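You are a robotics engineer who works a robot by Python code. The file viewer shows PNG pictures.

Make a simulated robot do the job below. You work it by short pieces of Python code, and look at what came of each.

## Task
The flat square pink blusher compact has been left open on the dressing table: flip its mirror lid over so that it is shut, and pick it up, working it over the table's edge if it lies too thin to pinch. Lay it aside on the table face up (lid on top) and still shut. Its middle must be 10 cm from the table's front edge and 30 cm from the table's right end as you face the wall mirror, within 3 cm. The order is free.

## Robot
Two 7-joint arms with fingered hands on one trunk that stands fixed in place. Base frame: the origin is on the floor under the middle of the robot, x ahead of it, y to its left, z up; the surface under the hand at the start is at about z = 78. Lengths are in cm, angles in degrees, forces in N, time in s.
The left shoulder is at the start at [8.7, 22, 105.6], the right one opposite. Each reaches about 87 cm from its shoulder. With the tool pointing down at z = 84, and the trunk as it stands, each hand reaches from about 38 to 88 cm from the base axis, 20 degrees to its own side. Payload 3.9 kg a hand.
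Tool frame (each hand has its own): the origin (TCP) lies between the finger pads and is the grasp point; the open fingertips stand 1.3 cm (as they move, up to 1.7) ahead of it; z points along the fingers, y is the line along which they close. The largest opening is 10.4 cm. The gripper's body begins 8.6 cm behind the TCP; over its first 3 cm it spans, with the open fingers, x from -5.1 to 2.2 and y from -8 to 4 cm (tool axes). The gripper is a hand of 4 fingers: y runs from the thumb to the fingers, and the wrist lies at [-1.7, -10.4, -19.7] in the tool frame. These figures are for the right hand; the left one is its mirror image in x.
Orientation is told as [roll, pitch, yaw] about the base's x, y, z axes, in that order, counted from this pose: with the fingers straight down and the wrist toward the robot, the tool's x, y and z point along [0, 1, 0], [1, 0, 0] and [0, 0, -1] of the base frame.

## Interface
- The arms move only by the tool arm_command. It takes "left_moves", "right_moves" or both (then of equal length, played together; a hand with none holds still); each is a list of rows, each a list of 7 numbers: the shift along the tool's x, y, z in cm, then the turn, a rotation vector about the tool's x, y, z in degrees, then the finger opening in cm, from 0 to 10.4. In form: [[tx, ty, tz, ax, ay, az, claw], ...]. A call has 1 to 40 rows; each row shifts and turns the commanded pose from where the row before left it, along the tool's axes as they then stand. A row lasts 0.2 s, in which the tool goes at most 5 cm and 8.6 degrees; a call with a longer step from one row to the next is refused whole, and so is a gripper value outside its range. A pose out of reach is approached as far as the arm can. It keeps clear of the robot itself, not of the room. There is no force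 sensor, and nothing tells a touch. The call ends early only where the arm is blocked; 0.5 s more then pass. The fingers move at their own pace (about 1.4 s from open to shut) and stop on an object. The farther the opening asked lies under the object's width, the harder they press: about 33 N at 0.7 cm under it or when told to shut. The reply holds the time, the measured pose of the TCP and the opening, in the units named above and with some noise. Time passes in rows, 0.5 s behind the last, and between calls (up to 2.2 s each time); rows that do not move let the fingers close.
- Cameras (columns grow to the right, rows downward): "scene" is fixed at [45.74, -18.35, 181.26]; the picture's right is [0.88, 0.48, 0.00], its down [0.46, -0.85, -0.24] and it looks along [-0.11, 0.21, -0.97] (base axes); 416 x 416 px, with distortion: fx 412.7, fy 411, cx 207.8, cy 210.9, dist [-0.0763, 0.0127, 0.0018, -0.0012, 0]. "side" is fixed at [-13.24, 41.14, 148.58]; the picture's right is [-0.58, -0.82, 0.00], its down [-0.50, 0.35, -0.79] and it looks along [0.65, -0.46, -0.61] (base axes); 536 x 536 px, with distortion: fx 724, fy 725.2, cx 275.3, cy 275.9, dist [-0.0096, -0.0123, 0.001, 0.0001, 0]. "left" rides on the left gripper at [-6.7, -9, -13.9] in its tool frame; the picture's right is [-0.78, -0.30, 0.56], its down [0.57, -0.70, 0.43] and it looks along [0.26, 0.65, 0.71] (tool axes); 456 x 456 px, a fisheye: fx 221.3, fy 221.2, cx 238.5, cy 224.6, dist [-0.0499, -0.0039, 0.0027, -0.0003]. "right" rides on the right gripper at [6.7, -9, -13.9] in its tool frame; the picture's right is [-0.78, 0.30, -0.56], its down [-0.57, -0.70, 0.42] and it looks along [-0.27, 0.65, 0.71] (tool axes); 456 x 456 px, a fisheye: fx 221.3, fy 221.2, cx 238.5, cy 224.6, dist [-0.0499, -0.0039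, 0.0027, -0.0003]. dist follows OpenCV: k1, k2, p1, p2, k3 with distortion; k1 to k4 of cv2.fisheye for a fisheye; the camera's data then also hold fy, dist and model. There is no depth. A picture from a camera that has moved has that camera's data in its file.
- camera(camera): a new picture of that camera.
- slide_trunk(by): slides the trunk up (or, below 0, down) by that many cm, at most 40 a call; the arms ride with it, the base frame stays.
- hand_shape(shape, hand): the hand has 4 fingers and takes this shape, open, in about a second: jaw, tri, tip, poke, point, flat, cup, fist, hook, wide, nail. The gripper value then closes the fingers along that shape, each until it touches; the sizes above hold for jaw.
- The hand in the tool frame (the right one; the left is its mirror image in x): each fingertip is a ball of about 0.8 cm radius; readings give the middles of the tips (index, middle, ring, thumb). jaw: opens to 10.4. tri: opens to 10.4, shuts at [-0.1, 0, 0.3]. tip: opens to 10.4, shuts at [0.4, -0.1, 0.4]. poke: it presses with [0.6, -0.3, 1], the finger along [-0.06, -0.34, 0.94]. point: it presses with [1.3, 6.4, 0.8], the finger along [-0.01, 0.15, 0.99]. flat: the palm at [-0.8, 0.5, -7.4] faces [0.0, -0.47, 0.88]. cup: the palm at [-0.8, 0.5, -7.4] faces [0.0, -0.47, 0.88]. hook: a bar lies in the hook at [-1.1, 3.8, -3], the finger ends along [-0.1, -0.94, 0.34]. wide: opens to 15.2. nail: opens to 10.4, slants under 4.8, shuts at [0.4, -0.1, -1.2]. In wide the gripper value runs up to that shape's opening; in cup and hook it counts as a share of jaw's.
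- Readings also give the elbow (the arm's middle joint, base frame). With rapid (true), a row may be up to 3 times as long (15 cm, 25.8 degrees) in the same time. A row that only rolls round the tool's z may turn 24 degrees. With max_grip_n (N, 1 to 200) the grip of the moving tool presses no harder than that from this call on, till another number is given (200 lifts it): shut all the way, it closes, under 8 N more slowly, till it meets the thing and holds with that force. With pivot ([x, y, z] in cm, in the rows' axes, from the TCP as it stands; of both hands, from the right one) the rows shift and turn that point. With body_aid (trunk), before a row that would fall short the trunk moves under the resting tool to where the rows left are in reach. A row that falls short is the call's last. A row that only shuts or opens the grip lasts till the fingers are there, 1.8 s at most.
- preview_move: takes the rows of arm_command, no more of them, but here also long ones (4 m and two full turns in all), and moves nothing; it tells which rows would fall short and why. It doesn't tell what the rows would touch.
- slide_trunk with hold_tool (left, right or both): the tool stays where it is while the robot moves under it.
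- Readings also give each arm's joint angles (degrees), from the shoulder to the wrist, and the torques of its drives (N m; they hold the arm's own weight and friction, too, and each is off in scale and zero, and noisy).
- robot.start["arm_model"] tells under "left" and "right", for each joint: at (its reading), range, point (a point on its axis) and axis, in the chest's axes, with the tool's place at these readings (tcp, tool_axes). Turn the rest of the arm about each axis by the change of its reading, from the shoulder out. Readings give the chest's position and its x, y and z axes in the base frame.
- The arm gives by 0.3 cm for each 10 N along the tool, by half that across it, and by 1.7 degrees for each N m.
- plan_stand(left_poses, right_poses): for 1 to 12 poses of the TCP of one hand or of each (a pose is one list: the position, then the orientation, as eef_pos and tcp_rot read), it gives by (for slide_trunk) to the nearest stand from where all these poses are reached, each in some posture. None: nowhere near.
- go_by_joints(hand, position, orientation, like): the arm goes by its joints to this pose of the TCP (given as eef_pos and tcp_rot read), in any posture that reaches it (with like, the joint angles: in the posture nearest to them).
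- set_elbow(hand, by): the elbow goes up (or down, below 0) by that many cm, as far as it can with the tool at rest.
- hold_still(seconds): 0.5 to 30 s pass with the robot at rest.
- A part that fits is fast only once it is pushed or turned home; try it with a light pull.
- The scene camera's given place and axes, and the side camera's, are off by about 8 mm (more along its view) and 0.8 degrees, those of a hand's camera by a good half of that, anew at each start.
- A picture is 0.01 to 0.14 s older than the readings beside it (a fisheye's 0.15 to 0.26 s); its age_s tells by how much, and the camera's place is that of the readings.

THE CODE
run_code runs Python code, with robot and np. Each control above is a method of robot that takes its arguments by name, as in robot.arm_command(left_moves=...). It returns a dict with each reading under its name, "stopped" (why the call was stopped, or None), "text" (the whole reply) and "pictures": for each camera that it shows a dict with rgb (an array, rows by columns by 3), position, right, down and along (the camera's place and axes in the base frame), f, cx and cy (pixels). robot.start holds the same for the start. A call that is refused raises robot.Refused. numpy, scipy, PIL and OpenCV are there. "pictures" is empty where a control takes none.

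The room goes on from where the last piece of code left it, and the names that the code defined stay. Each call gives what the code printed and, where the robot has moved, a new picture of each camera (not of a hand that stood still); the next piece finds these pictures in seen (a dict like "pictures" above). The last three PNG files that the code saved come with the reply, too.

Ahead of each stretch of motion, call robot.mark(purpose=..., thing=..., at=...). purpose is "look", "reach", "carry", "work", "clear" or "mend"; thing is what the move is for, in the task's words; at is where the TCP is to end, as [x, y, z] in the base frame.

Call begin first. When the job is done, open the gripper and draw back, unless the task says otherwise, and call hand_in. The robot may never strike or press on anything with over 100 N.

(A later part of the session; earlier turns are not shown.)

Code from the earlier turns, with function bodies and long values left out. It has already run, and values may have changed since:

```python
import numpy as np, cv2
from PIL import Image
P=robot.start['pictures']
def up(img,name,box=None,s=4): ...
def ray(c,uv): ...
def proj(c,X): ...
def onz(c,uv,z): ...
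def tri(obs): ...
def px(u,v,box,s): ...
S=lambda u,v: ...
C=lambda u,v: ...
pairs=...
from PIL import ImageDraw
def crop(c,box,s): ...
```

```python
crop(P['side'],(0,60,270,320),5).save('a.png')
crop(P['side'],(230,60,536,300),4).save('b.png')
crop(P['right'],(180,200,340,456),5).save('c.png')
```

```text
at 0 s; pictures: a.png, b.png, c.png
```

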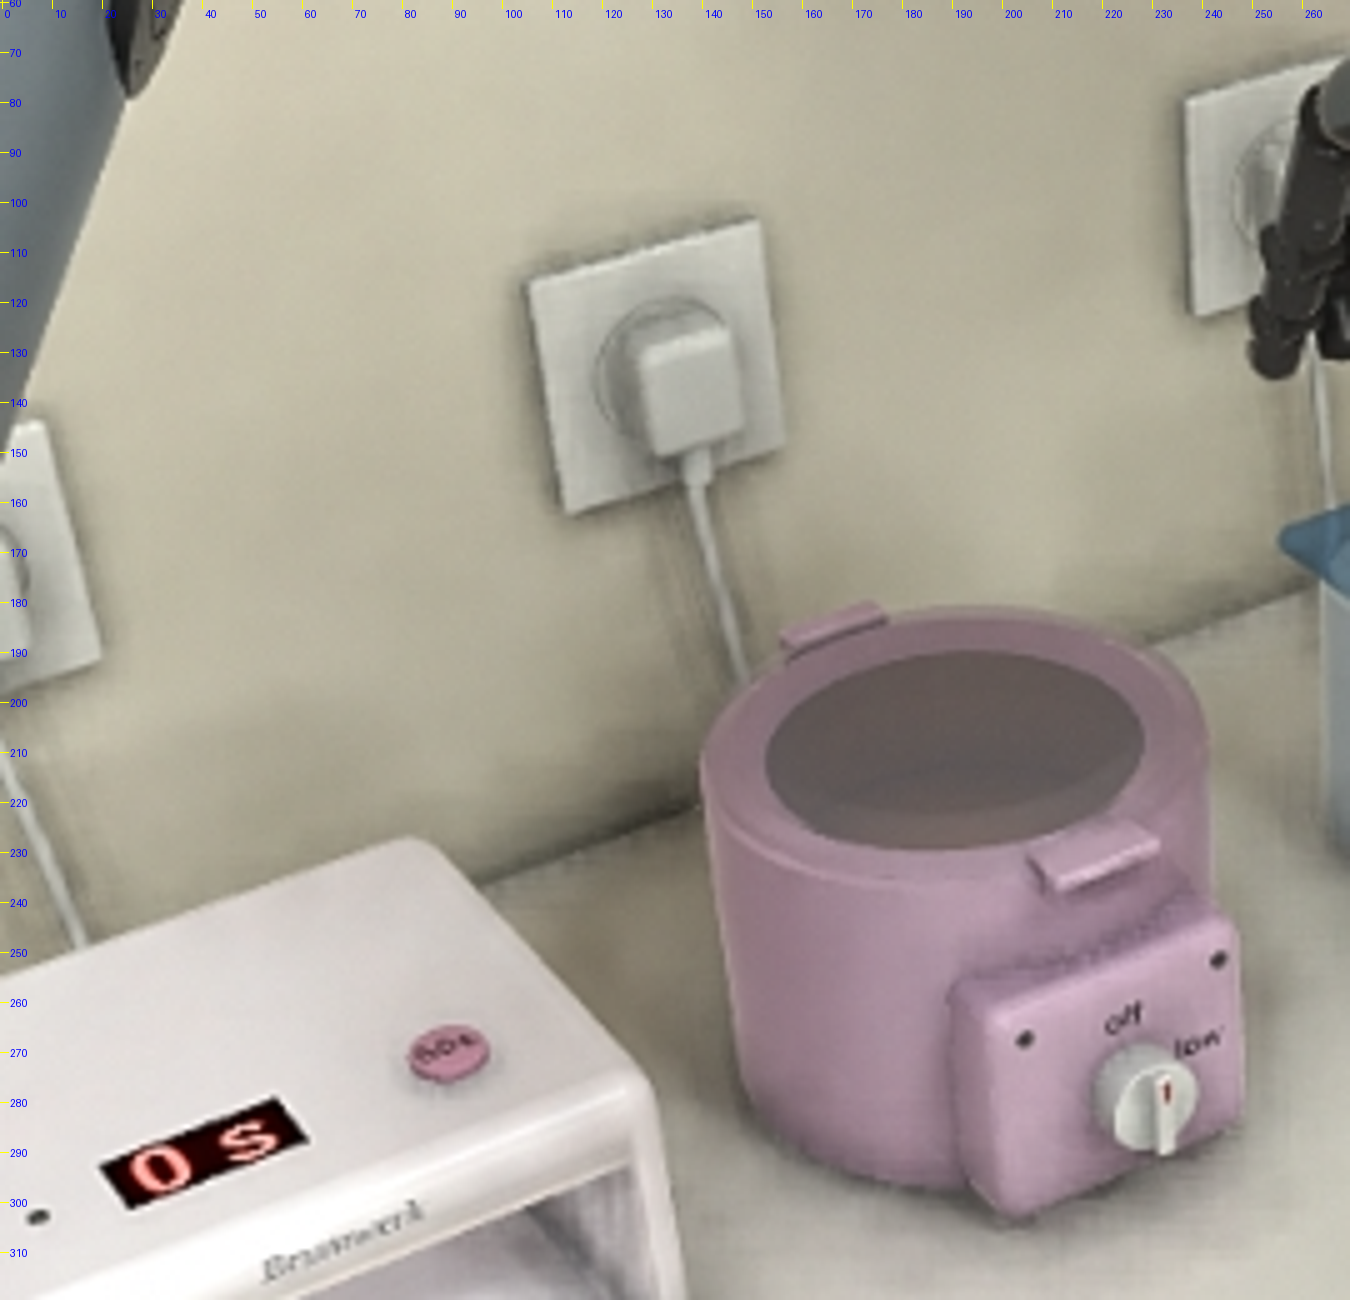

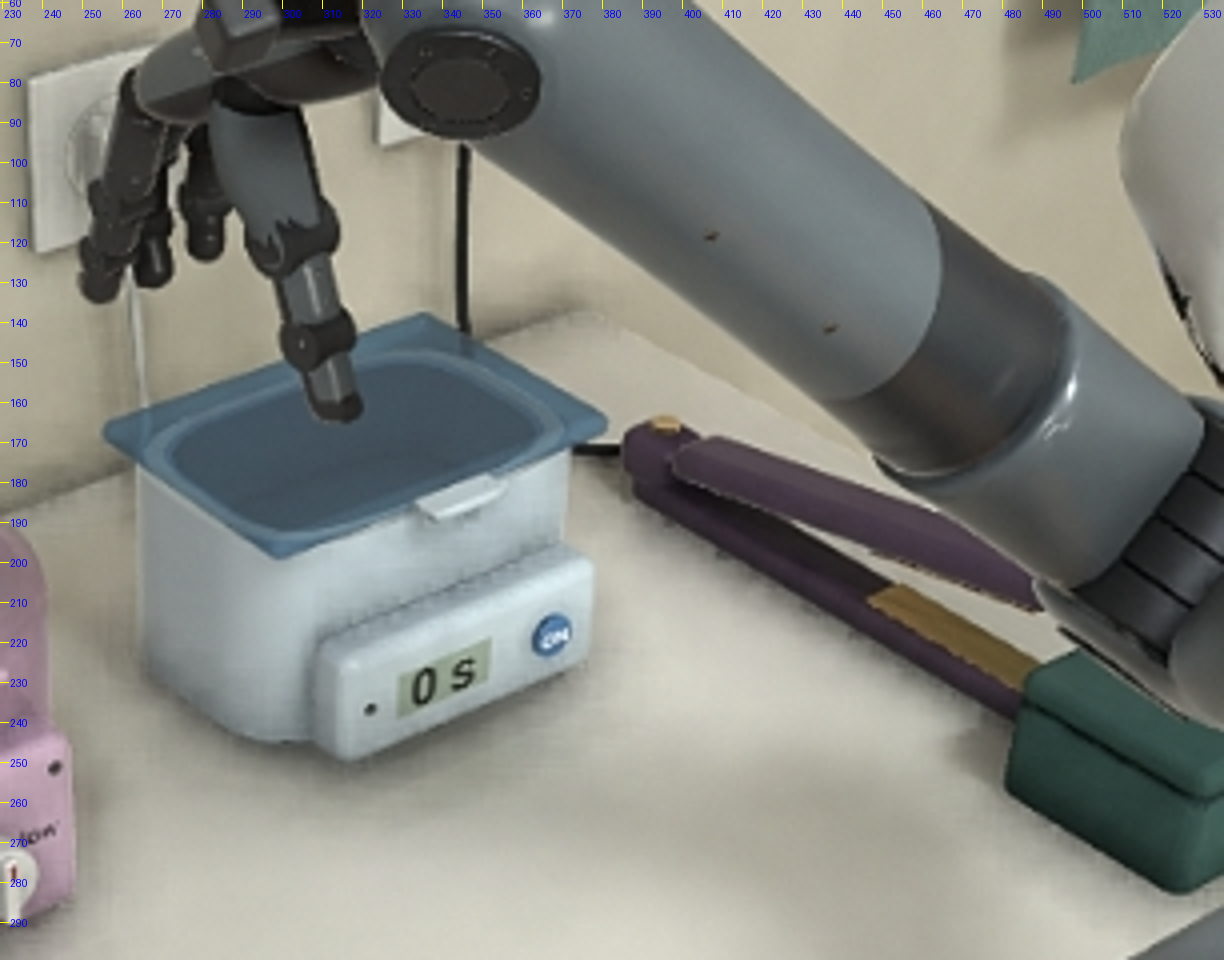

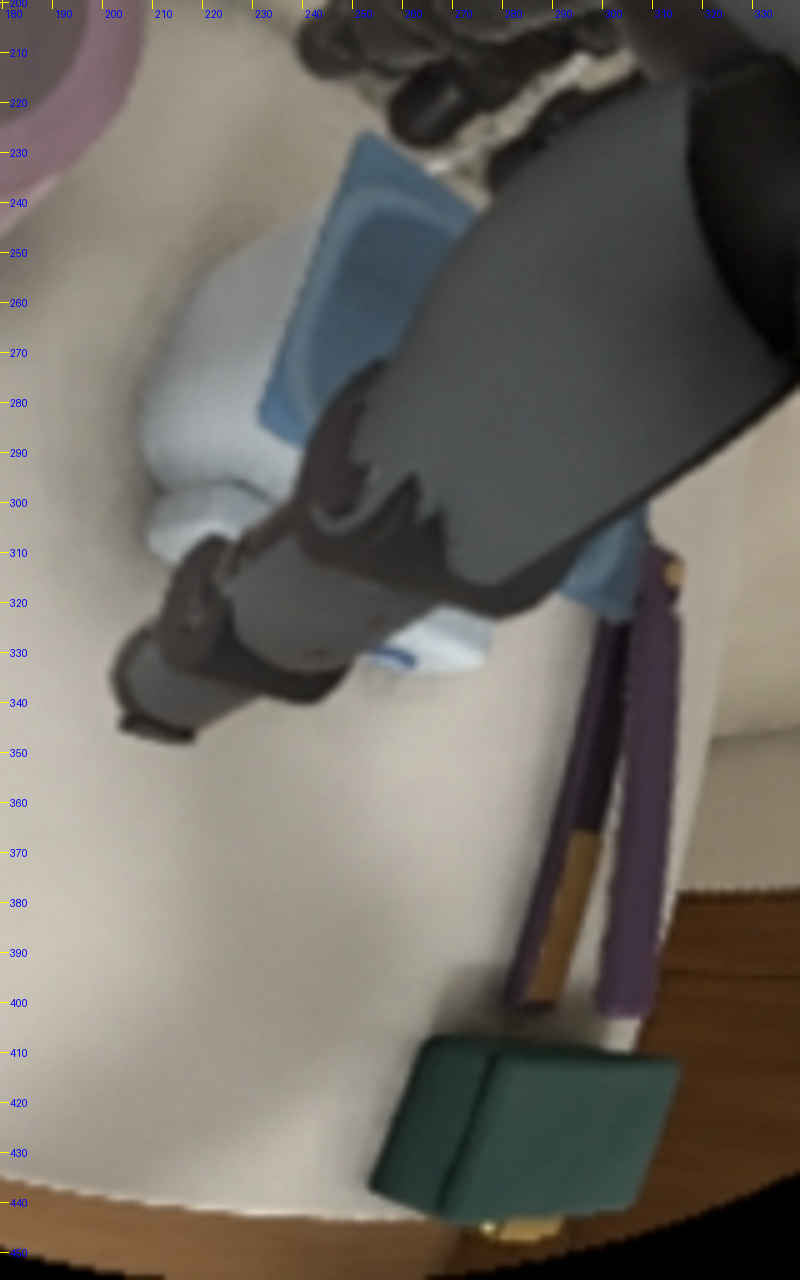

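```python
from scipy.optimize import least_squares
from scipy.spatial.transform import Rotation as Rot
L7=lambda u,v:px(u,v,(290,170),7); R6=lambda u,v:px(u,v,(0,100),6); C6=lambda u,v:px(u,v,(260,110),6)
S5=lambda u,v:px(u,v,(0,60),5); S4=lambda u,v:px(u,v,(230,60),4); R5=lambda u,v:px(u,v,(180,200),5)
F3=lambda u,v:px(u,v,(0,0),3); F2=lambda u,v:px(u,v,(0,0),2)
obs={
'btn':dict(left=L7(382,162),right=R6(375,283),scene=C6(570,681),side=S5(449,1051)),
'led':dict(left=L7(100,374),right=R6(203,123),scene=C6(680,439),side=S5(38,1217)),
'd1':dict(left=L7(136,314),right=R6(255,128),scene=C6(687,493),side=S5(99,1165)),
'd2':dict(left=L7(256,224),right=R6(324,192),scene=C6(638,598),side=S5(276,1096)),
'd3':dict(left=L7(294,269),right=R6(268,238),scene=C6(587,572),side=S5(310,1140)),
'd4':dict(left=L7(172,361),right=R6(202,169),scene=C6(636,468),side=S5(130,1211)),
'w1':dict(left=L7(786,50),right=R6(651,803),scene=C6(279,991),side=S5(1025,1039)),
'w2':dict(right=R6(868,964),scene=C6(204,1142),side=S5(1218,960)),
'clasp':dict(left=L7(831,421),right=R6(178,920),scene=C(497,626),side=S(658,228)),
'lidfar':dict(left=L7(744,376),right=R6(210,798),scene=C(668,638),side=S(492,180)),
'lidnear':dict(left=L7(915,475),scene=C(335,610),side=S(828,318)),
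'bnl':dict(left=L7(753,802),scene=C(318,262),side=S(502,975)),
'bfl':dict(left=L7(603,706),scene=C(622,290),side=S(178,825)),
'pa':dict(left=L7(752,770),scene=C(342,290),side=S(497,935)),
'pm':dict(left=L7(690,735),scene=C(468,298),side=S(357,866)),
'pmh':dict(left=L7(762,603),scene=C(457,517),side=S(545,671),right=R6(135,963)),
'k1':dict(left=L7(349,935),scene=C6(259,279),side=F2(105,897)),
'k2':dict(left=L7(438,1106),scene=C6(129,212)),
'k3':dict(left=L7(251,1212),scene=C6(198,83)),
'k4':dict(left=L7(172,1044),scene=C6(331,151)),
'estop':dict(left=F3(1253,1048),scene=F3(527,618)),
's2tl':dict(left=F3(963,275),right=F3(402,137),side=S5(529,284)),
's2tr':dict(left=F3(1021,241),right=F3(477,172),side=S5(760,220)),
's2bl':dict(left=F3(990,340),right=F3(365,226),side=S5(567,515)),
's2br':dict(left=F3(1045,300),right=F3(434,262),side=S5(785,447)),
's3tl':dict(left=F3(1121,189),right=F3(661,286),side=S5(1186,100)),
's3bl':dict(left=F3(1140,246),right=F3(597,371),side=S5(1196,317)),
'blue1':dict(left=F3(1204,318),right=R5(366,130),side=S4(103,432),scene=F3(1002,1160)),
'blue2':dict(left=F3(1295,380),right=R5(258,418),side=S4(278,558),scene=F3(848,1080)),
'iron':dict(right=R5(675,573),side=S4(666,424)),
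}
def Rtool(rot):
    R0=np.array([[0,1,0],[1,0,0],[0,0,-1.]]).T
    return Rot.from_euler('xyz',rot,degrees=True).as_matrix()@R0
def tips(r,h): return np.array(r[h+'_eef_pos'])+np.array(r[h+'_fingertips'])@Rtool(r[h+'_tcp_rot']).T
tr=tips(robot.start,'right'); tl=tips(robot.start,'left')
known=[(tr[0],'side',S4(100,284)),(tr[1],'side',S4(152,268)),(tr[2],'side',S4(205,242)),(tr[3],'side',S4(336,402)),
(tl[3],'scene',F3(980,177)),(tl[0],'scene',F3(1141,273)),(tr[1],'right',R5(425,108)),(tr[0],'right',R5(332,45))]
for X,c,uv in known: print(c,proj(P[c],X),uv)
names=['scene','side','left','right']
def corr(c,p):
    c=dict(c); A=np.stack([c['right'],c['down'],c['along']],1)
    U,_,Vt=np.linalg.svd(A);A=U@Vt
    B=A@Rot.from_rotvec(np.radians(p[3:])).as_matrix()
    c['position']=c['position']+A@p[:3]; c['right'],c['down'],c['along']=B.T
    return c
keys=list(obs)
X0=np.array([tri([(P[c],uv) for c,uv in obs[k].items()])[0] for k in keys])
sig={'scene':[.45,.45,.7,.5,.5,.5],'side':[.45,.45,.7,.5,.5,.5],'left':[.3,.3,.3,.35,.35,.35],'right':[.3,.3,.3,.35,.35,.35]}
def res(v):
    cs={n:corr(P[n],v[6*i:6*i+6]) for i,n in enumerate(names)}; X=v[24:].reshape(-1,3); r=[]
    for i,n in enumerate(names): r+=list(v[6*i:6*i+6]/sig[n])
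    for k,x in zip(keys,X):
        for c,uv in obs[k].items(): r+=list((proj(cs[c],x)[0]-uv)/.5)
    for x,c,uv in known: r+=list((proj(cs[c],x)[0]-uv)/(1.5 if c!='right' else 2.5))
    return np.array(r)
sol=least_squares(res,np.r_[np.zeros(24),X0.ravel()],loss='soft_l1')
CORR={n:sol.x[6*i:6*i+6] for i,n in enumerate(names)};print(CORR)
Q={n:corr(P[n],CORR[n]) for n in names}
XX=dict(zip(keys,sol.x[24:].reshape(-1,3)))
for k in keys: print(k,XX[k],[ (c,round(float(np.linalg.norm(proj(Q[c],XX[k])[0]-uv)),1)) for c,uv in obs[k].items()])
for X,c,uv in known: print(c,proj(Q[c],X)-uv)
```

```text
side [[257.74 131.51]] (254.625, 130.625)
side [[270.36 127.5 ]] (267.625, 126.625)
side [[284.39 121.13]] (280.875, 120.125)
side [[315.72 160.81]] (313.625, 160.125)
scene [[326.17  51.81]] (326.3333333333333, 58.666666666666664)
scene [[382.4   85.68]] (380.0, 90.66666666666667)
right [[263.67 225.26]] (264.6, 221.2)
right [[246.33 212.41]] (246.0, 208.6)
{'scene': array([-0.19, -0.33, -0.75,  0.35, -0.1 ,  0.01]), 'side': array([-1.38, -0.08,  0.22, -0.1 ,  0.96, -0.  ]), 'left': array([ 4.19,  0.37, -1.86,  0.57, -4.88,  1.06]), 'right': array([ 0.22, -0.26,  0.29, -1.72, -0.21, -0.47])}
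btn [65.61 15.83 89.2 ] [('left', 2.6), ('right', 0.3), ('scene', 0.1), ('side', 0.2)]
led [65.66 27.26 88.89] [('left', 2.1), ('right', 0.5), ('scene', 0.1), ('side', 0.4)]
d1 [66.78 25.23 88.92] [('left', 2.2), ('right', 0.4), ('scene', 0.3), ('side', 0.3)]
d2 [66.72 20.33 89.02] [('left', 2.3), ('right', 0.5), ('scene', 0.1), ('side', 0.3)]
d3 [64.48 20.33 88.98] [('left', 2.6), ('right', 0.4), ('scene', 0.0), ('side', 0.3)]
d4 [64.56 25.24 88.87] [('left', 2.9), ('right', 0.5), ('scene', 0.2), ('side', 0.4)]
w1 [61.31  0.37 85.48] [('left', 3.1), ('right', 0.3), ('scene', 0.1), ('side', 0.5)]
w2 [61.26 -6.39 85.61] [('right', 0.7), ('scene', 0.5), ('side', 0.4)]
clasp [50.54  8.92 86.  ] [('left', 1.8), ('right', 0.4), ('scene', 0.5), ('side', 0.3)]
lidfar [53.5  10.34 85.64] [('left', 1.2), ('right', 0.1), ('scene', 0.5), ('side', 0.3)]
lidnear [47.4   7.7  85.73] [('left', 1.2), ('scene', 0.4), ('side', 0.2)]
bnl [43.83 16.28 79.17] [('left', 1.0), ('scene', 0.3), ('side', 0.2)]
bfl [49.83 18.87 78.9 ] [('left', 0.7), ('scene', 0.4), ('side', 0.4)]
pa [44.66 15.9  79.11] [('left', 0.7), ('scene', 0.4), ('side', 0.1)]
pm [47.06 17.05 79.26] [('left', 0.4), ('scene', 0.2), ('side', 0.1)]
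pmh [48.82 12.58 79.49] [('left', 1.0), ('scene', 0.9), ('side', 0.1), ('right', 1.4)]
k1 [48.32 30.   79.34] [('left', 0.6), ('scene', 1.4), ('side', 0.8)]
k2 [41.52 29.66 79.69] [('left', 0.1), ('scene', 0.1)]
k3 [41.41 36.15 80.92] [('left', 0.5), ('scene', 0.8)]
k4 [48.17 36.78 79.53] [('left', 0.5), ('scene', 0.6)]
estop [11.13 15.12  8.75] [('left', 7.8), ('scene', 0.5)]
s2tl [ 69.19   9.03 108.42] [('left', 8.0), ('right', 3.9), ('side', 0.3)]
s2tr [ 66.61   3.68 109.67] [('left', 9.1), ('right', 4.4), ('side', 0.7)]
s2bl [ 68.97   8.73 103.99] [('left', 5.6), ('right', 0.1), ('side', 14.6)]
s2br [ 66.68   3.57 105.74] [('left', 8.6), ('right', 0.3), ('side', 17.0)]
s3tl [ 59.2   -4.42 112.77] [('left', 27.9), ('right', 0.1), ('side', 6.1)]
s3bl [ 65.23  -3.32 106.76] [('left', 2.5), ('right', 0.2), ('side', 34.4)]
blue1 [ 76.4  -19.11  88.86] [('left', 5.1), ('right', 0.5), ('side', 0.1), ('scene', 0.3)]
blue2 [ 64.41 -19.22  88.63] [('left', 7.1), ('right', 0.6), ('side', 0.3), ('scene', 0.9)]
iron [ 71.2  -47.53  82.57] [('right', 0.8), ('side', 0.3)]
side [[ 0.65 -0.23]]
side [[ 0.19 -0.21]]
side [[ 0.93 -0.05]]
side [[ 0.47 -0.15]]
scene [[ 0.22 -0.84]]
scene [[2.25 0.61]]
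right [[-2.03  0.22]]
right [[-0.99 -0.27]]
at 0 s; pictures: none, as the robot has not moved
```

```python
obs['s2tl']['right']=F3(661,286);obs['s2tr']['right']=F3(757,360);obs['s2bl']['right']=F3(597,371);obs['s2br']['right']=F3(689,440)
del obs['s3tl']['right'];del obs['s3bl']['right']
obs['s1tr']=dict(left=F3(833,363),right=F3(477,172),side=S5(42,421))
obs['s1br']=dict(left=F3(871,425),right=F3(434,262),side=S5(101,659))
keys=list(obs)
X0=np.array([tri([(P[c],uv) for c,uv in obs[k].items()])[0] for k in keys])
known=known[:6]
sol=least_squares(res,np.r_[np.zeros(24),X0.ravel()],loss='soft_l1')
CORR={n:sol.x[6*i:6*i+6] for i,n in enumerate(names)};print(CORR)
Q={n:corr(P[n],CORR[n]) for n in names}
XX=dict(zip(keys,sol.x[24:].reshape(-1,3)))
for k in keys: print(k,XX[k],[ (c,round(float(np.linalg.norm(proj(Q[c],XX[k])[0]-uv)),1)) for c,uv in obs[k].items()])
for X,c,uv in known: print(c,proj(Q[c],X)-uv)
```

```text
{'scene': array([-0.05, -0.01, -0.65,  0.5 , -0.05, -0.18]), 'side': array([0.12, 0.08, 0.68, 0.06, 0.04, 0.55]), 'left': array([-0.31, -0.02, -0.26, -0.06,  0.05,  0.05]), 'right': array([-0.15,  0.1 ,  0.26, -0.68,  0.3 , -0.05])}
btn [65.67 15.82 89.6 ] [('left', 0.3), ('right', 0.2), ('scene', 0.1), ('side', 0.2)]
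led [65.69 27.21 89.36] [('left', 0.1), ('right', 0.0), ('scene', 0.0), ('side', 0.1)]
d1 [66.79 25.19 89.39] [('left', 0.3), ('right', 0.1), ('scene', 0.2), ('side', 0.1)]
d2 [66.75 20.32 89.46] [('left', 0.2), ('right', 0.1), ('scene', 0.2), ('side', 0.1)]
d3 [64.54 20.3  89.38] [('left', 0.2), ('right', 0.2), ('scene', 0.0), ('side', 0.1)]
d4 [64.59 25.18 89.31] [('left', 0.4), ('right', 0.0), ('scene', 0.2), ('side', 0.1)]
w1 [61.44  0.46 85.81] [('left', 0.0), ('right', 0.1), ('scene', 0.2), ('side', 0.1)]
w2 [61.41 -6.22 85.81] [('right', 0.3), ('scene', 0.3), ('side', 0.1)]
clasp [50.76  8.89 86.17] [('left', 0.2), ('right', 0.6), ('scene', 0.5), ('side', 0.2)]
lidfar [53.72 10.3  85.88] [('left', 0.6), ('right', 0.1), ('scene', 0.4), ('side', 0.2)]
lidnear [47.63  7.62 85.85] [('left', 0.1), ('scene', 0.3), ('side', 0.2)]
bnl [43.96 16.26 79.46] [('left', 0.7), ('scene', 0.2), ('side', 0.2)]
bfl [49.97 18.86 79.24] [('left', 0.5), ('scene', 0.4), ('side', 0.3)]
pa [44.78 15.89 79.42] [('left', 0.3), ('scene', 0.2), ('side', 0.0)]
pm [47.19 17.04 79.58] [('left', 0.2), ('scene', 0.1), ('side', 0.1)]
pmh [49.07 12.53 79.66] [('left', 0.2), ('scene', 0.4), ('side', 0.2), ('right', 0.6)]
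k1 [48.4  29.99 79.82] [('left', 0.1), ('scene', 1.5), ('side', 0.3)]
k2 [41.67 30.02 79.18] [('left', 0.0), ('scene', 0.1)]
k3 [41.67 36.66 80.37] [('left', 0.0), ('scene', 0.1)]
k4 [48.32 36.78 79.91] [('left', 0.2), ('scene', 0.3)]
estop [14.8  11.79 26.9 ] [('left', 0.3), ('scene', 0.2)]
s2tl [89.19  0.9  99.09] [('left', 0.3), ('right', 0.1), ('side', 0.2)]
s2tr [88.57 -6.93 99.32] [('left', 0.5), ('right', 0.3), ('side', 0.4)]
s2bl [88.91  1.04 91.07] [('left', 0.4), ('right', 0.1), ('side', 0.3)]
s2br [88.99 -7.1  91.01] [('left', 1.4), ('right', 0.1), ('side', 0.3)]
s3tl [ 88.72 -23.59  99.28] [('left', 1.2), ('side', 0.2)]
s3bl [ 88.43 -23.47  91.33] [('left', 0.0), ('side', 0.0)]
blue1 [ 76.56 -18.89  89.11] [('left', 0.4), ('right', 0.3), ('side', 0.3), ('scene', 0.2)]
blue2 [ 64.59 -19.02  88.71] [('left', 0.2), ('right', 0.1), ('side', 0.1), ('scene', 0.8)]
iron [ 71.58 -47.1   82.44] [('right', 0.2), ('side', 0.1)]
s1tr [88.68 16.72 99.35] [('left', 0.5), ('right', 0.2), ('side', 0.2)]
s1br [88.74 16.76 91.22] [('left', 0.2), ('right', 0.1), ('side', 0.1)]
side [[0.25 0.36]]
side [[-0.08  0.23]]
side [[0.74 0.2 ]]
side [[-0.16 -0.31]]
scene [[-0.33 -1.12]]
scene [[1.62 0.47]]
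at 0 s; pictures: none, as the robot has not moved
```

```python
fe={'scene':[F3(975,60),F3(870,243),F3(762,440),F3(690,570),F3(600,722),F3(515,880),F3(365,1150)],
'left':[F3(385,1220),F3(600,1222),F3(800,1190),F3(1000,1110),F3(1200,973),F3(1360,826)],
'right':[F3(330,1238),F3(470,1292),F3(620,1322),F3(760,1332)],
'side':[F2(490,905),F2(600,843),F2(780,742)]}
for z in (78,78.5):
  print('z',z)
  for c,u in fe.items(): print(c,onz(Q[c],u,z)[:,:2].tolist().__repr__()[:0],np.round(onz(Q[c],u,z)[:,:2],1).tolist())
  print('right end R',onz(Q['right'],[R5(636,1050),R5(676,900),R5(710,750),R5(735,560)],z)[:,:2].round(1).tolist())
  print('right end S',onz(Q['side'],[S4(595,312),S4(700,368),S4(800,425),S4(865,460)],z)[:,:2].round(1).tolist())
crop(P['side'],(330,120,500,240),7).save('a.png')
crop(P['right'],(270,260,360,456),6).save('b.png')
crop(P['side'],(230,340,420,470),6).save('c.png')
```

```text
z 78
scene  [[35.3, 74.4], [35.0, 49.8], [35.3, 26.6], [35.3, 12.5], [35.0, -3.2], [35.3, -18.2], [35.4, -42.4]]
left  [[35.3, 133.0], [34.6, 81.2], [34.0, 56.6], [34.5, 38.1], [35.6, 20.1], [35.5, 2.4]]
right  [[34.5, -12.3], [34.4, -21.1], [34.5, -31.5], [34.5, -43.8]]
side  [[35.7, 11.0], [35.7, 2.7], [35.6, -12.7]]
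right end R [[45.6, -59.1], [55.3, -58.8], [64.9, -58.8], [77.3, -58.2]]
right end S [[88.6, -58.5], [80.6, -58.6], [73.3, -58.4], [68.9, -58.4]]
z 78.5
scene  [[35.3, 74.0], [35.1, 49.5], [35.3, 26.3], [35.4, 12.3], [35.0, -3.3], [35.3, -18.2], [35.5, -42.3]]
left  [[35.3, 132.0], [34.7, 80.7], [34.0, 56.4], [34.5, 38.0], [35.7, 20.2], [35.6, 2.6]]
right  [[34.7, -12.2], [34.6, -20.9], [34.7, -31.2], [34.7, -43.3]]
side  [[35.4, 11.2], [35.4, 2.9], [35.3, -12.3]]
right end R [[45.6, -58.4], [55.2, -58.1], [64.7, -58.2], [77.0, -57.6]]
right end S [[87.8, -57.8], [80.0, -57.9], [72.7, -57.7], [68.3, -57.7]]
at 0 s; pictures: a.png, b.png, c.png
```

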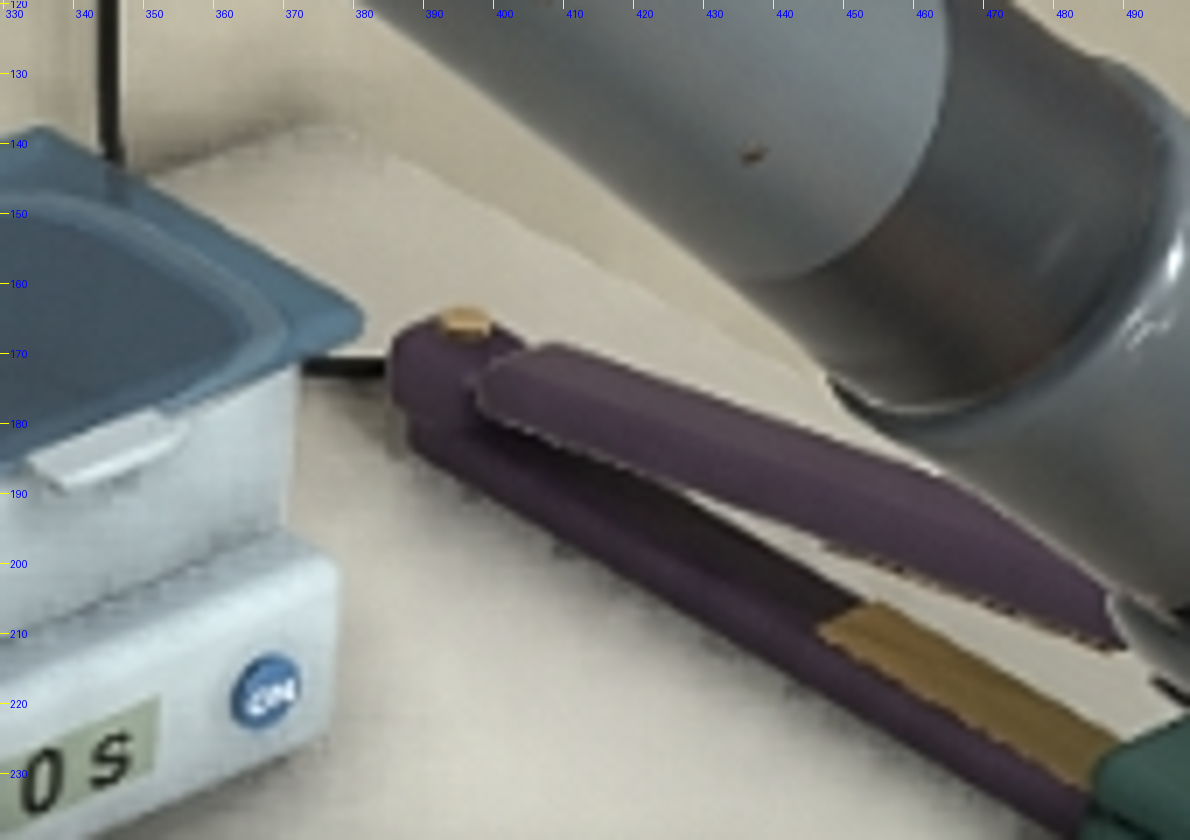

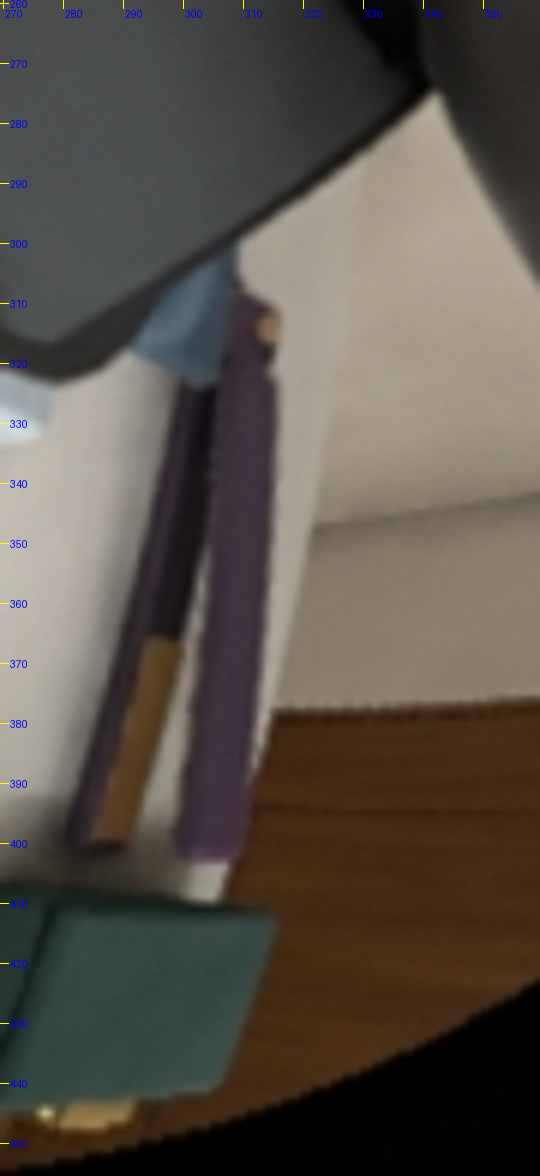

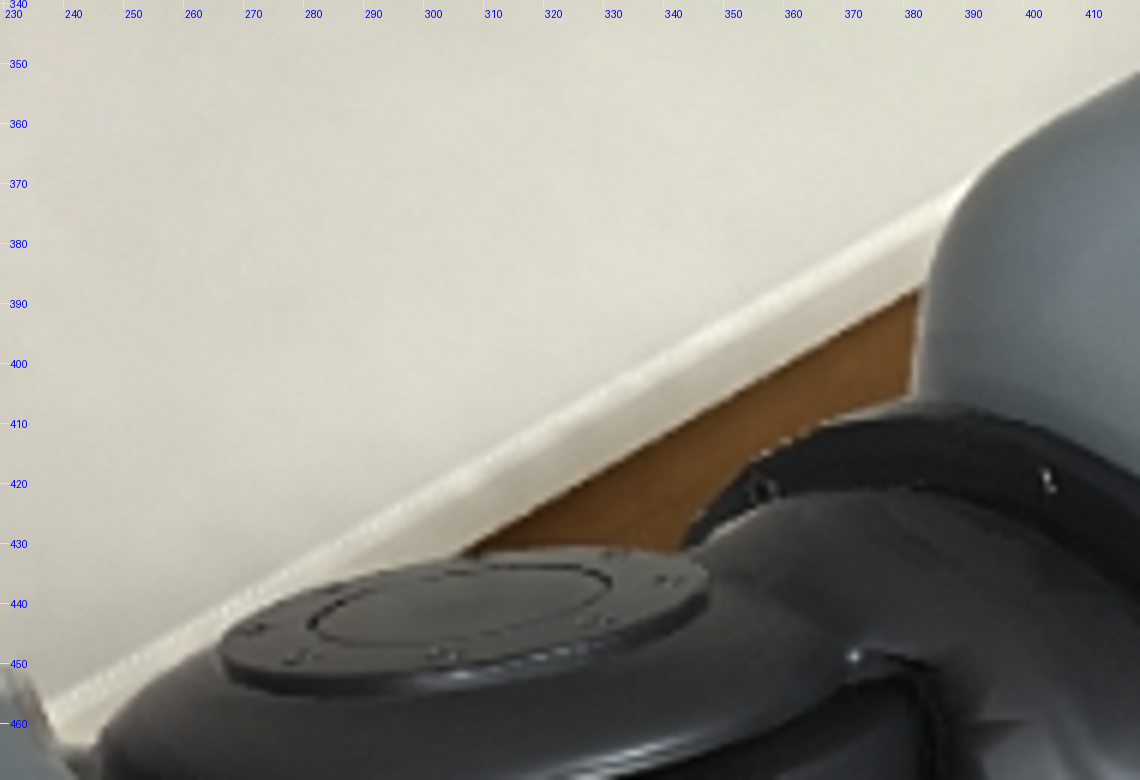

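```python
def frame(yaw):
    a=np.radians(yaw); return np.array([np.cos(a),np.sin(a),0]),np.array([-np.sin(a),np.cos(a),0]),np.array([0,0,1.])
def boxes(cx,cy,yaw,zt,w,tb,tl,th,gap=0.05):
    u,v,z=frame(yaw); c=np.array([cx,cy,zt])
    B=np.array([c+a*w/2*u+b*w/2*v+h*tb*z for h in(0,1) for a,b in((-1,-1),(1,-1),(1,1),(-1,1))])
    H=c-w/2*v+(tb+tl/2)*z; t=np.radians(th); d=np.cos(t)*v+np.sin(t)*z; n=-np.sin(t)*v+np.cos(t)*z
    Lb=np.array([H+a*w/2*u+(b+1)/2*w*d+(h-.5)*tl*n for h in(0,1) for a,b in((-1,-1),(1,-1),(1,1),(-1,1))])
    return B,Lb
E=[(0,1),(1,2),(2,3),(3,0),(4,5),(5,6),(6,7),(7,4),(0,4),(1,5),(2,6),(3,7)]
def overlay(c,bs,size=700,pts=(),margin=12):
    allp=np.vstack([proj(c,b) for b in bs]); m=(allp.min(0)+allp.max(0))/2; r=int((allp.max(0)-allp.min(0)).max()/2+margin)
    x0,y0=int(m[0])-r,int(m[1])-r; s=size/(2*r)
    im=Image.fromarray(c['rgb']).crop((x0,y0,x0+2*r,y0+2*r)).resize((size,size),Image.BICUBIC); d=ImageDraw.Draw(im)
    T=lambda q:[tuple(p) for p in (q-[x0,y0]+.5)*s]
    for b,col in zip(bs,['blue','green','red']):
        for i,j in E: d.line(T(proj(c,np.linspace(b[i],b[j],6))),fill=col)
    for p in pts:
        (x,y),=T(proj(c,p)); d.ellipse([x-3,y-3,x+3,y+3],fill='yellow')
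    return im
def sheet(ims,name):
    W=sum(i.width for i in ims[:2]);Hh=ims[0].height*((len(ims)+1)//2); o=Image.new('RGB',(W,Hh))
    for k,i in enumerate(ims): o.paste(i,((k%2)*i.width,(k//2)*i.height))
    o.save(name)
M=[48.3,14.5,23.7,78.45,6.7,1.0,0.5,113]
sheet([overlay(Q[n],boxes(*M)) for n in names],'a.png')

def rows_from(p0,R0,wps):
    rows=[];p,R=np.array(p0,float),R0
    for q,Rq,g in wps:
        rows.append([*(R.T@(q-p)),*np.degrees(Rot.from_matrix(R.T@Rq).as_rotvec()),g]); p,R=np.array(q,float),Rq
    return [[float(x) for x in r] for r in rows]
u,v,z=frame(23.7)
Rg=Rtool([0,0,23.7])
p0=np.array(robot.start['right_eef_pos']);R0=Rtool(robot.start['right_tcp_rot'])
H=np.array([48.3,14.5,79.7])-3.35*v
test=[H-6.7*v-5*u+12*z,H-6.7*v-5*u+5*z,H-5*u+6*z,H+4*v-5*u+1.5*z,np.array([48.3,14.5,83]),np.array([48.3,14.5,80]),np.array([48.3,14.5,86])]
w=[(t,Rg,8.4) for t in test]+[(np.array([45,-28.2,86]),Rtool([0,0,0]),8.4),(np.array([45,-28.2,80]),Rtool([0,0,0]),8.4),(np.array([45,-28.2,92]),Rtool([0,0,0]),8.4)]
print(robot.preview_move(right_moves=rows_from(p0,R0,w))['text'])
print(robot.plan_stand(right_poses=[[*map(float,t),0,0,23.7] for t in test]+[[45,-28.2,80,0,0,0]])['text'])
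```

```text
right hand would fall short: row 10 (row 10: joint 4, 6 at its end (1 is at the shoulder); short by 3.1 cm and 0.0 degrees; another posture of the arm reaches the last pose; with body_aid the robot looks for a place from which the rows are in reach)
right fingertips at the last pose, as now bent (base frame): [[50.9, -26.9, 91.8], [51.0, -29.2, 91.7], [50.9, -31.6, 92.1], [39.0, -28.1, 92.0]]
by: 0.0
at 0 s; pictures: scene, side, a.png
```

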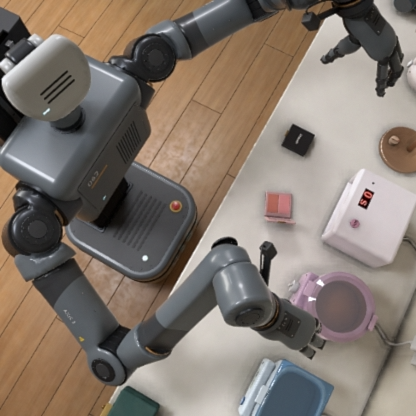

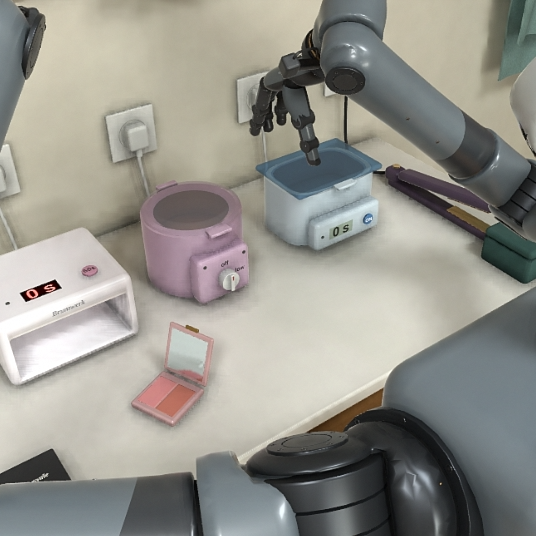

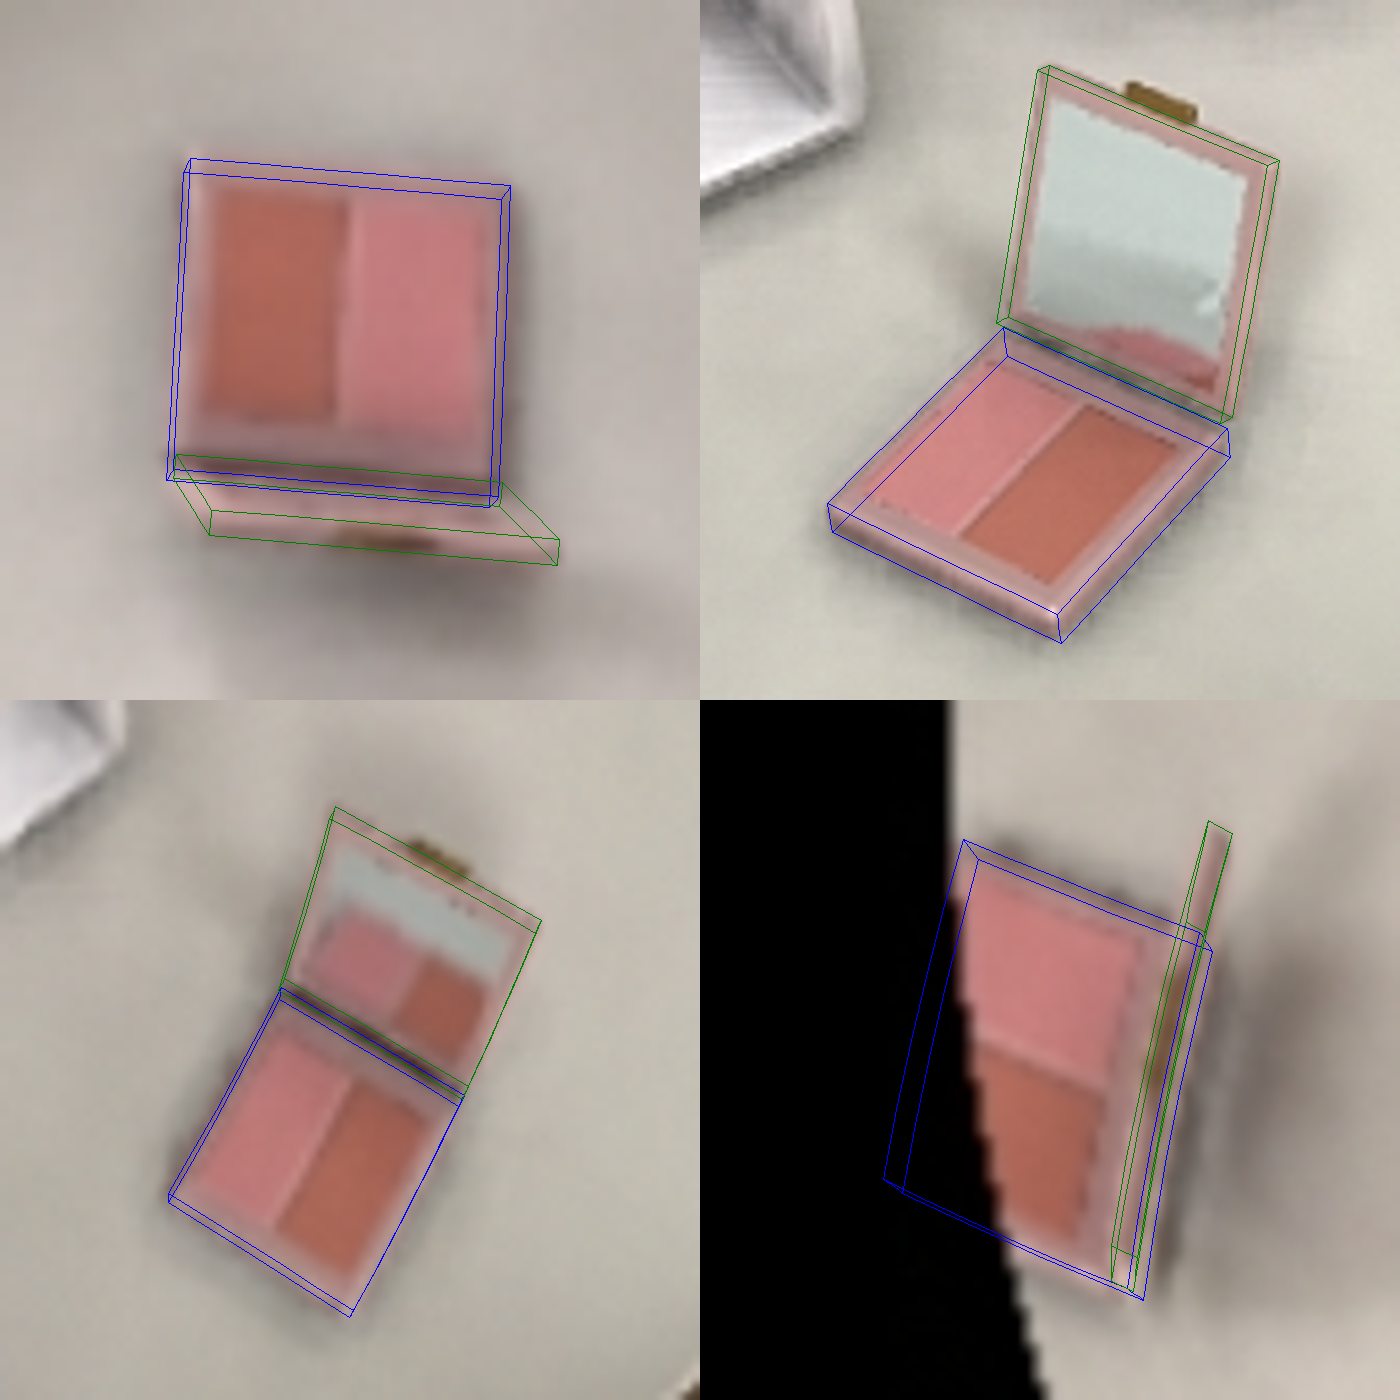

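```python
for yaw in (-15,0,12,23.7):
  for zz in (88,90,92):
    Ry=Rtool([0,0,yaw])
    w=[(t,Rg,8.4) for t in test]+[(np.array([45,-28.2,85]),Ry,8.4),(np.array([45,-28.2,80]),Ry,8.4),(np.array([45,-28.2,zz]),Ry,8.4)]
    print(yaw,zz,robot.preview_move(right_moves=rows_from(p0,R0,w))['text'].split('\n')[0][:170])
```

```text
-15 88 right hand would fall short: row 10 (row 10: joint 4, 6 at its end (1 is at the shoulder); short by 0.4 cm and 0.0 degrees; another posture of the arm reaches the last po
-15 90 right hand would fall short: row 10 (row 10: joint 4, 6 at its end (1 is at the shoulder); short by 2.5 cm and 0.0 degrees; another posture of the arm reaches the last po
-15 92 right hand would fall short: row 10 (row 10: joint 4, 6 at its end (1 is at the shoulder); short by 4.4 cm and 0.0 degrees; another posture of the arm reaches the last po
0 88 every row is in reach
0 90 right hand would fall short: row 10 (row 10: joint 4, 6 at its end (1 is at the shoulder); short by 1.0 cm and 0.0 degrees; another posture of the arm reaches the last po
0 92 right hand would fall short: row 10 (row 10: joint 4, 6 at its end (1 is at the shoulder); short by 3.1 cm and 0.0 degrees; another posture of the arm reaches the last po
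12 88 every row is in reach
12 90 every row is in reach
12 92 every row is in reach
23.7 88 every row is in reach
23.7 90 every row is in reach
23.7 92 every row is in reach
at 0 s; pictures: scene, side
```

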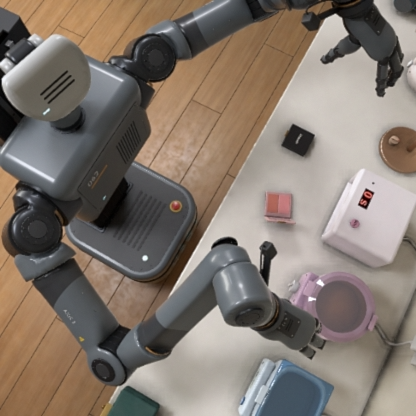

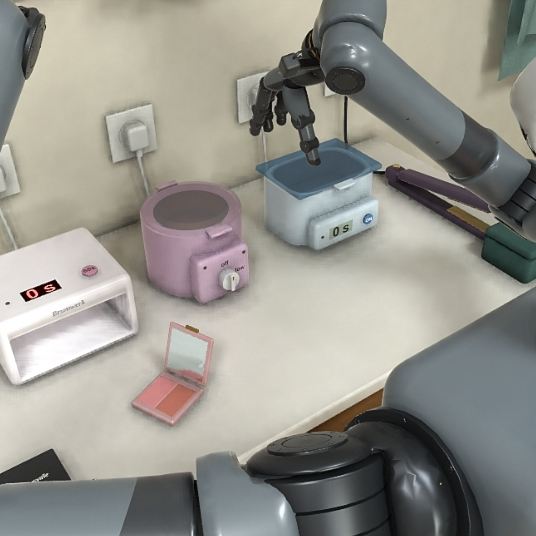

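```python
from scipy.spatial.transform import Slerp
cmd={'p':p0.copy(),'R':R0.copy(),'g':10.4}
def show(r):
    print('t',r['time'],'stopped',r['stopped'],'pos',r['right_eef_pos'],'rot',r['right_tcp_rot'],'w',r['right_width'])
    print('tips',r['right_fingertips'],'elbow',r['right_elbow']);print('q',r['right_joint angles'],'tau',r['right_joint torques'])
    print('tips base',tips(r,'right').round(2).tolist())
def bez(pts,n,ease=True):
    pts=[np.array(p,float) for p in pts]; T=np.linspace(0,1,400); k=len(pts)-1
    from math import comb
    Cv=sum(comb(k,i)*((1-T)**(k-i)*T**i)[:,None]*p for i,p in enumerate(pts))
    s=np.r_[0,np.cumsum(np.linalg.norm(np.diff(Cv,axis=0),axis=1))]; s/=s[-1]
    t=np.arange(1,n+1)/n; e=t*t*(3-2*t) if ease else t
    return [np.array([np.interp(x,s,Cv[:,j]) for j in range(3)]) for x in e],e
def path(ctrl,R1,g1,n,ease=True):
    ps,e=bez([cmd['p']]+list(ctrl),n,ease); sl=Slerp([0,1],Rot.from_matrix([cmd['R'],R1]))
    return [(p,sl(min(x,1)).as_matrix(),cmd['g']+(g1-cmd['g'])*min(1,1.3*x)) for p,x in zip(ps,e)]
def go(w,**k):
    r=robot.arm_command(right_moves=rows_from(cmd['p'],cmd['R'],w),**k)
    cmd.update(p=np.array(w[-1][0],float),R=w[-1][1],g=w[-1][2]); show(r); return r
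pre=H-7.2*v-5*u+4.3*z
robot.mark(purpose='reach',thing="the compact's mirror lid",at=[float(x) for x in pre])
r=robot.hand_shape(shape='tri',hand='right'); show(r)
w=path([[49.5,-1,98],pre],Rg,8.4,12)
print(robot.preview_move(right_moves=rows_from(cmd['p'],cmd['R'],w))['text'])
r=go(w); print(pre)
```

```text
t 0.9 stopped None pos [59.25, -12.56, 102.7] rot [-0.1, -0.1, 0.1] w 10.39
tips [[1.21, 5.89, 0.3], [-1.07, 6.01, 0.37], [-3.04, -0.69, -5.25], [0.04, -6.0, 0.1]] elbow [33.94, -34.49, 98.0]
q [60.5, 39.1, -25.2, 111.8, 45.1, -111.6, 51.5] tau [16.86, 2.92, 7.67, 1.32, -1.19, 0.44, -0.29]
tips base [[65.14, -11.34, 102.41], [65.26, -13.62, 102.34], [58.56, -15.59, 107.95], [53.25, -12.53, 102.59]]
every row is in reach
right fingertips at the last pose, as now bent (base frame): [[52.9, 6.4, 83.9], [53.9, 4.3, 83.8], [48.5, -0.1, 89.4], [42.5, 0.5, 84.1]]
t 3.7 stopped None pos [47.85, 2.85, 84.15] rot [-0.1, 0.3, 23.5] w 8.32
tips [[1.11, 5.03, 0.41], [-1.11, 4.94, 0.41], [-2.96, -0.67, -5.39], [-0.01, -5.04, 0.32]] elbow [31.6, -35.73, 94.54]
q [54.8, 42.3, -60.6, 129.6, 37.1, -86.4, 65.4] tau [13.57, 0.61, 9.09, 1.56, -1.53, 0.35, -0.21]
tips base [[52.02, 5.87, 83.71], [52.82, 3.8, 83.72], [48.44, -0.11, 89.55], [43.23, 0.83, 83.86]]
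[47.96  2.83 84.  ]
at 4 s; pictures: scene, right, side
```

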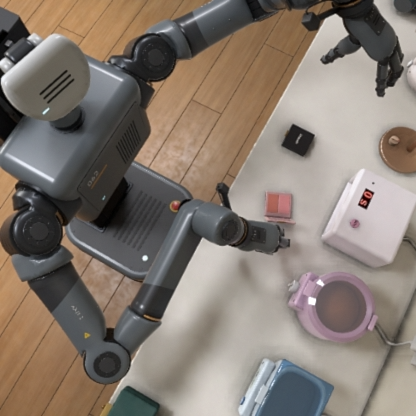

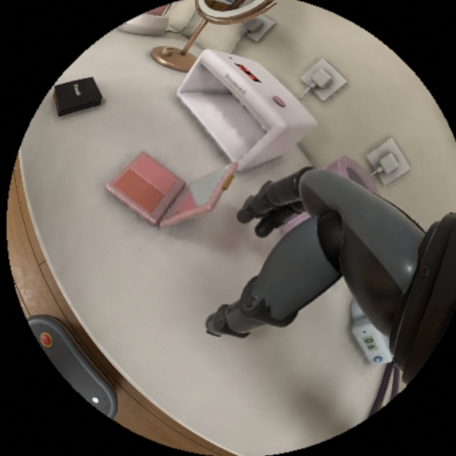

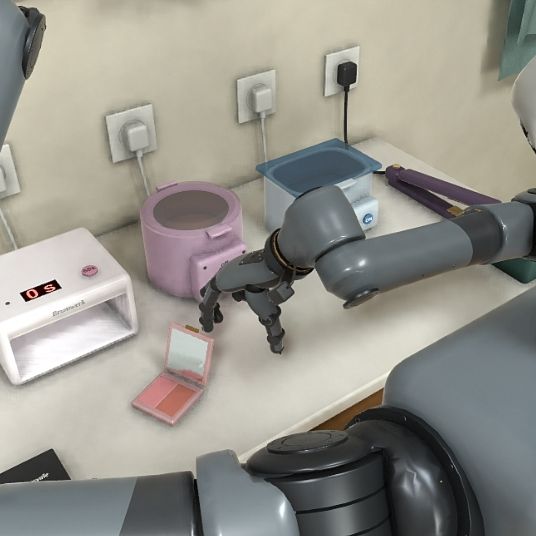

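```python
P1={n:robot.camera(camera=n)['pictures'][n] for n in names}
r1=r
Q1={n:corr(P1[n],CORR[n]) for n in names}
tp=tips(r,'right')
M=[48.3,14.5,23.7,78.45,6.7,1.0,0.45,113]
overlay(Q1['right'],boxes(*M),1100,tp,margin=25).save('a.png')
crop(P1['right'],(95,135,275,245),7).save('b.png')
im=crop(P1['side'],(120,280,300,440),7); d=ImageDraw.Draw(im)
for q in proj(Q1['side'],tp):
    x,y=(q-[120,280]+.5)*7; d.ellipse([x-3,y-3,x+3,y+3],fill='yellow')
im.save('c.png')
```

```text
at 4 s; pictures: a.png, b.png, c.png
```

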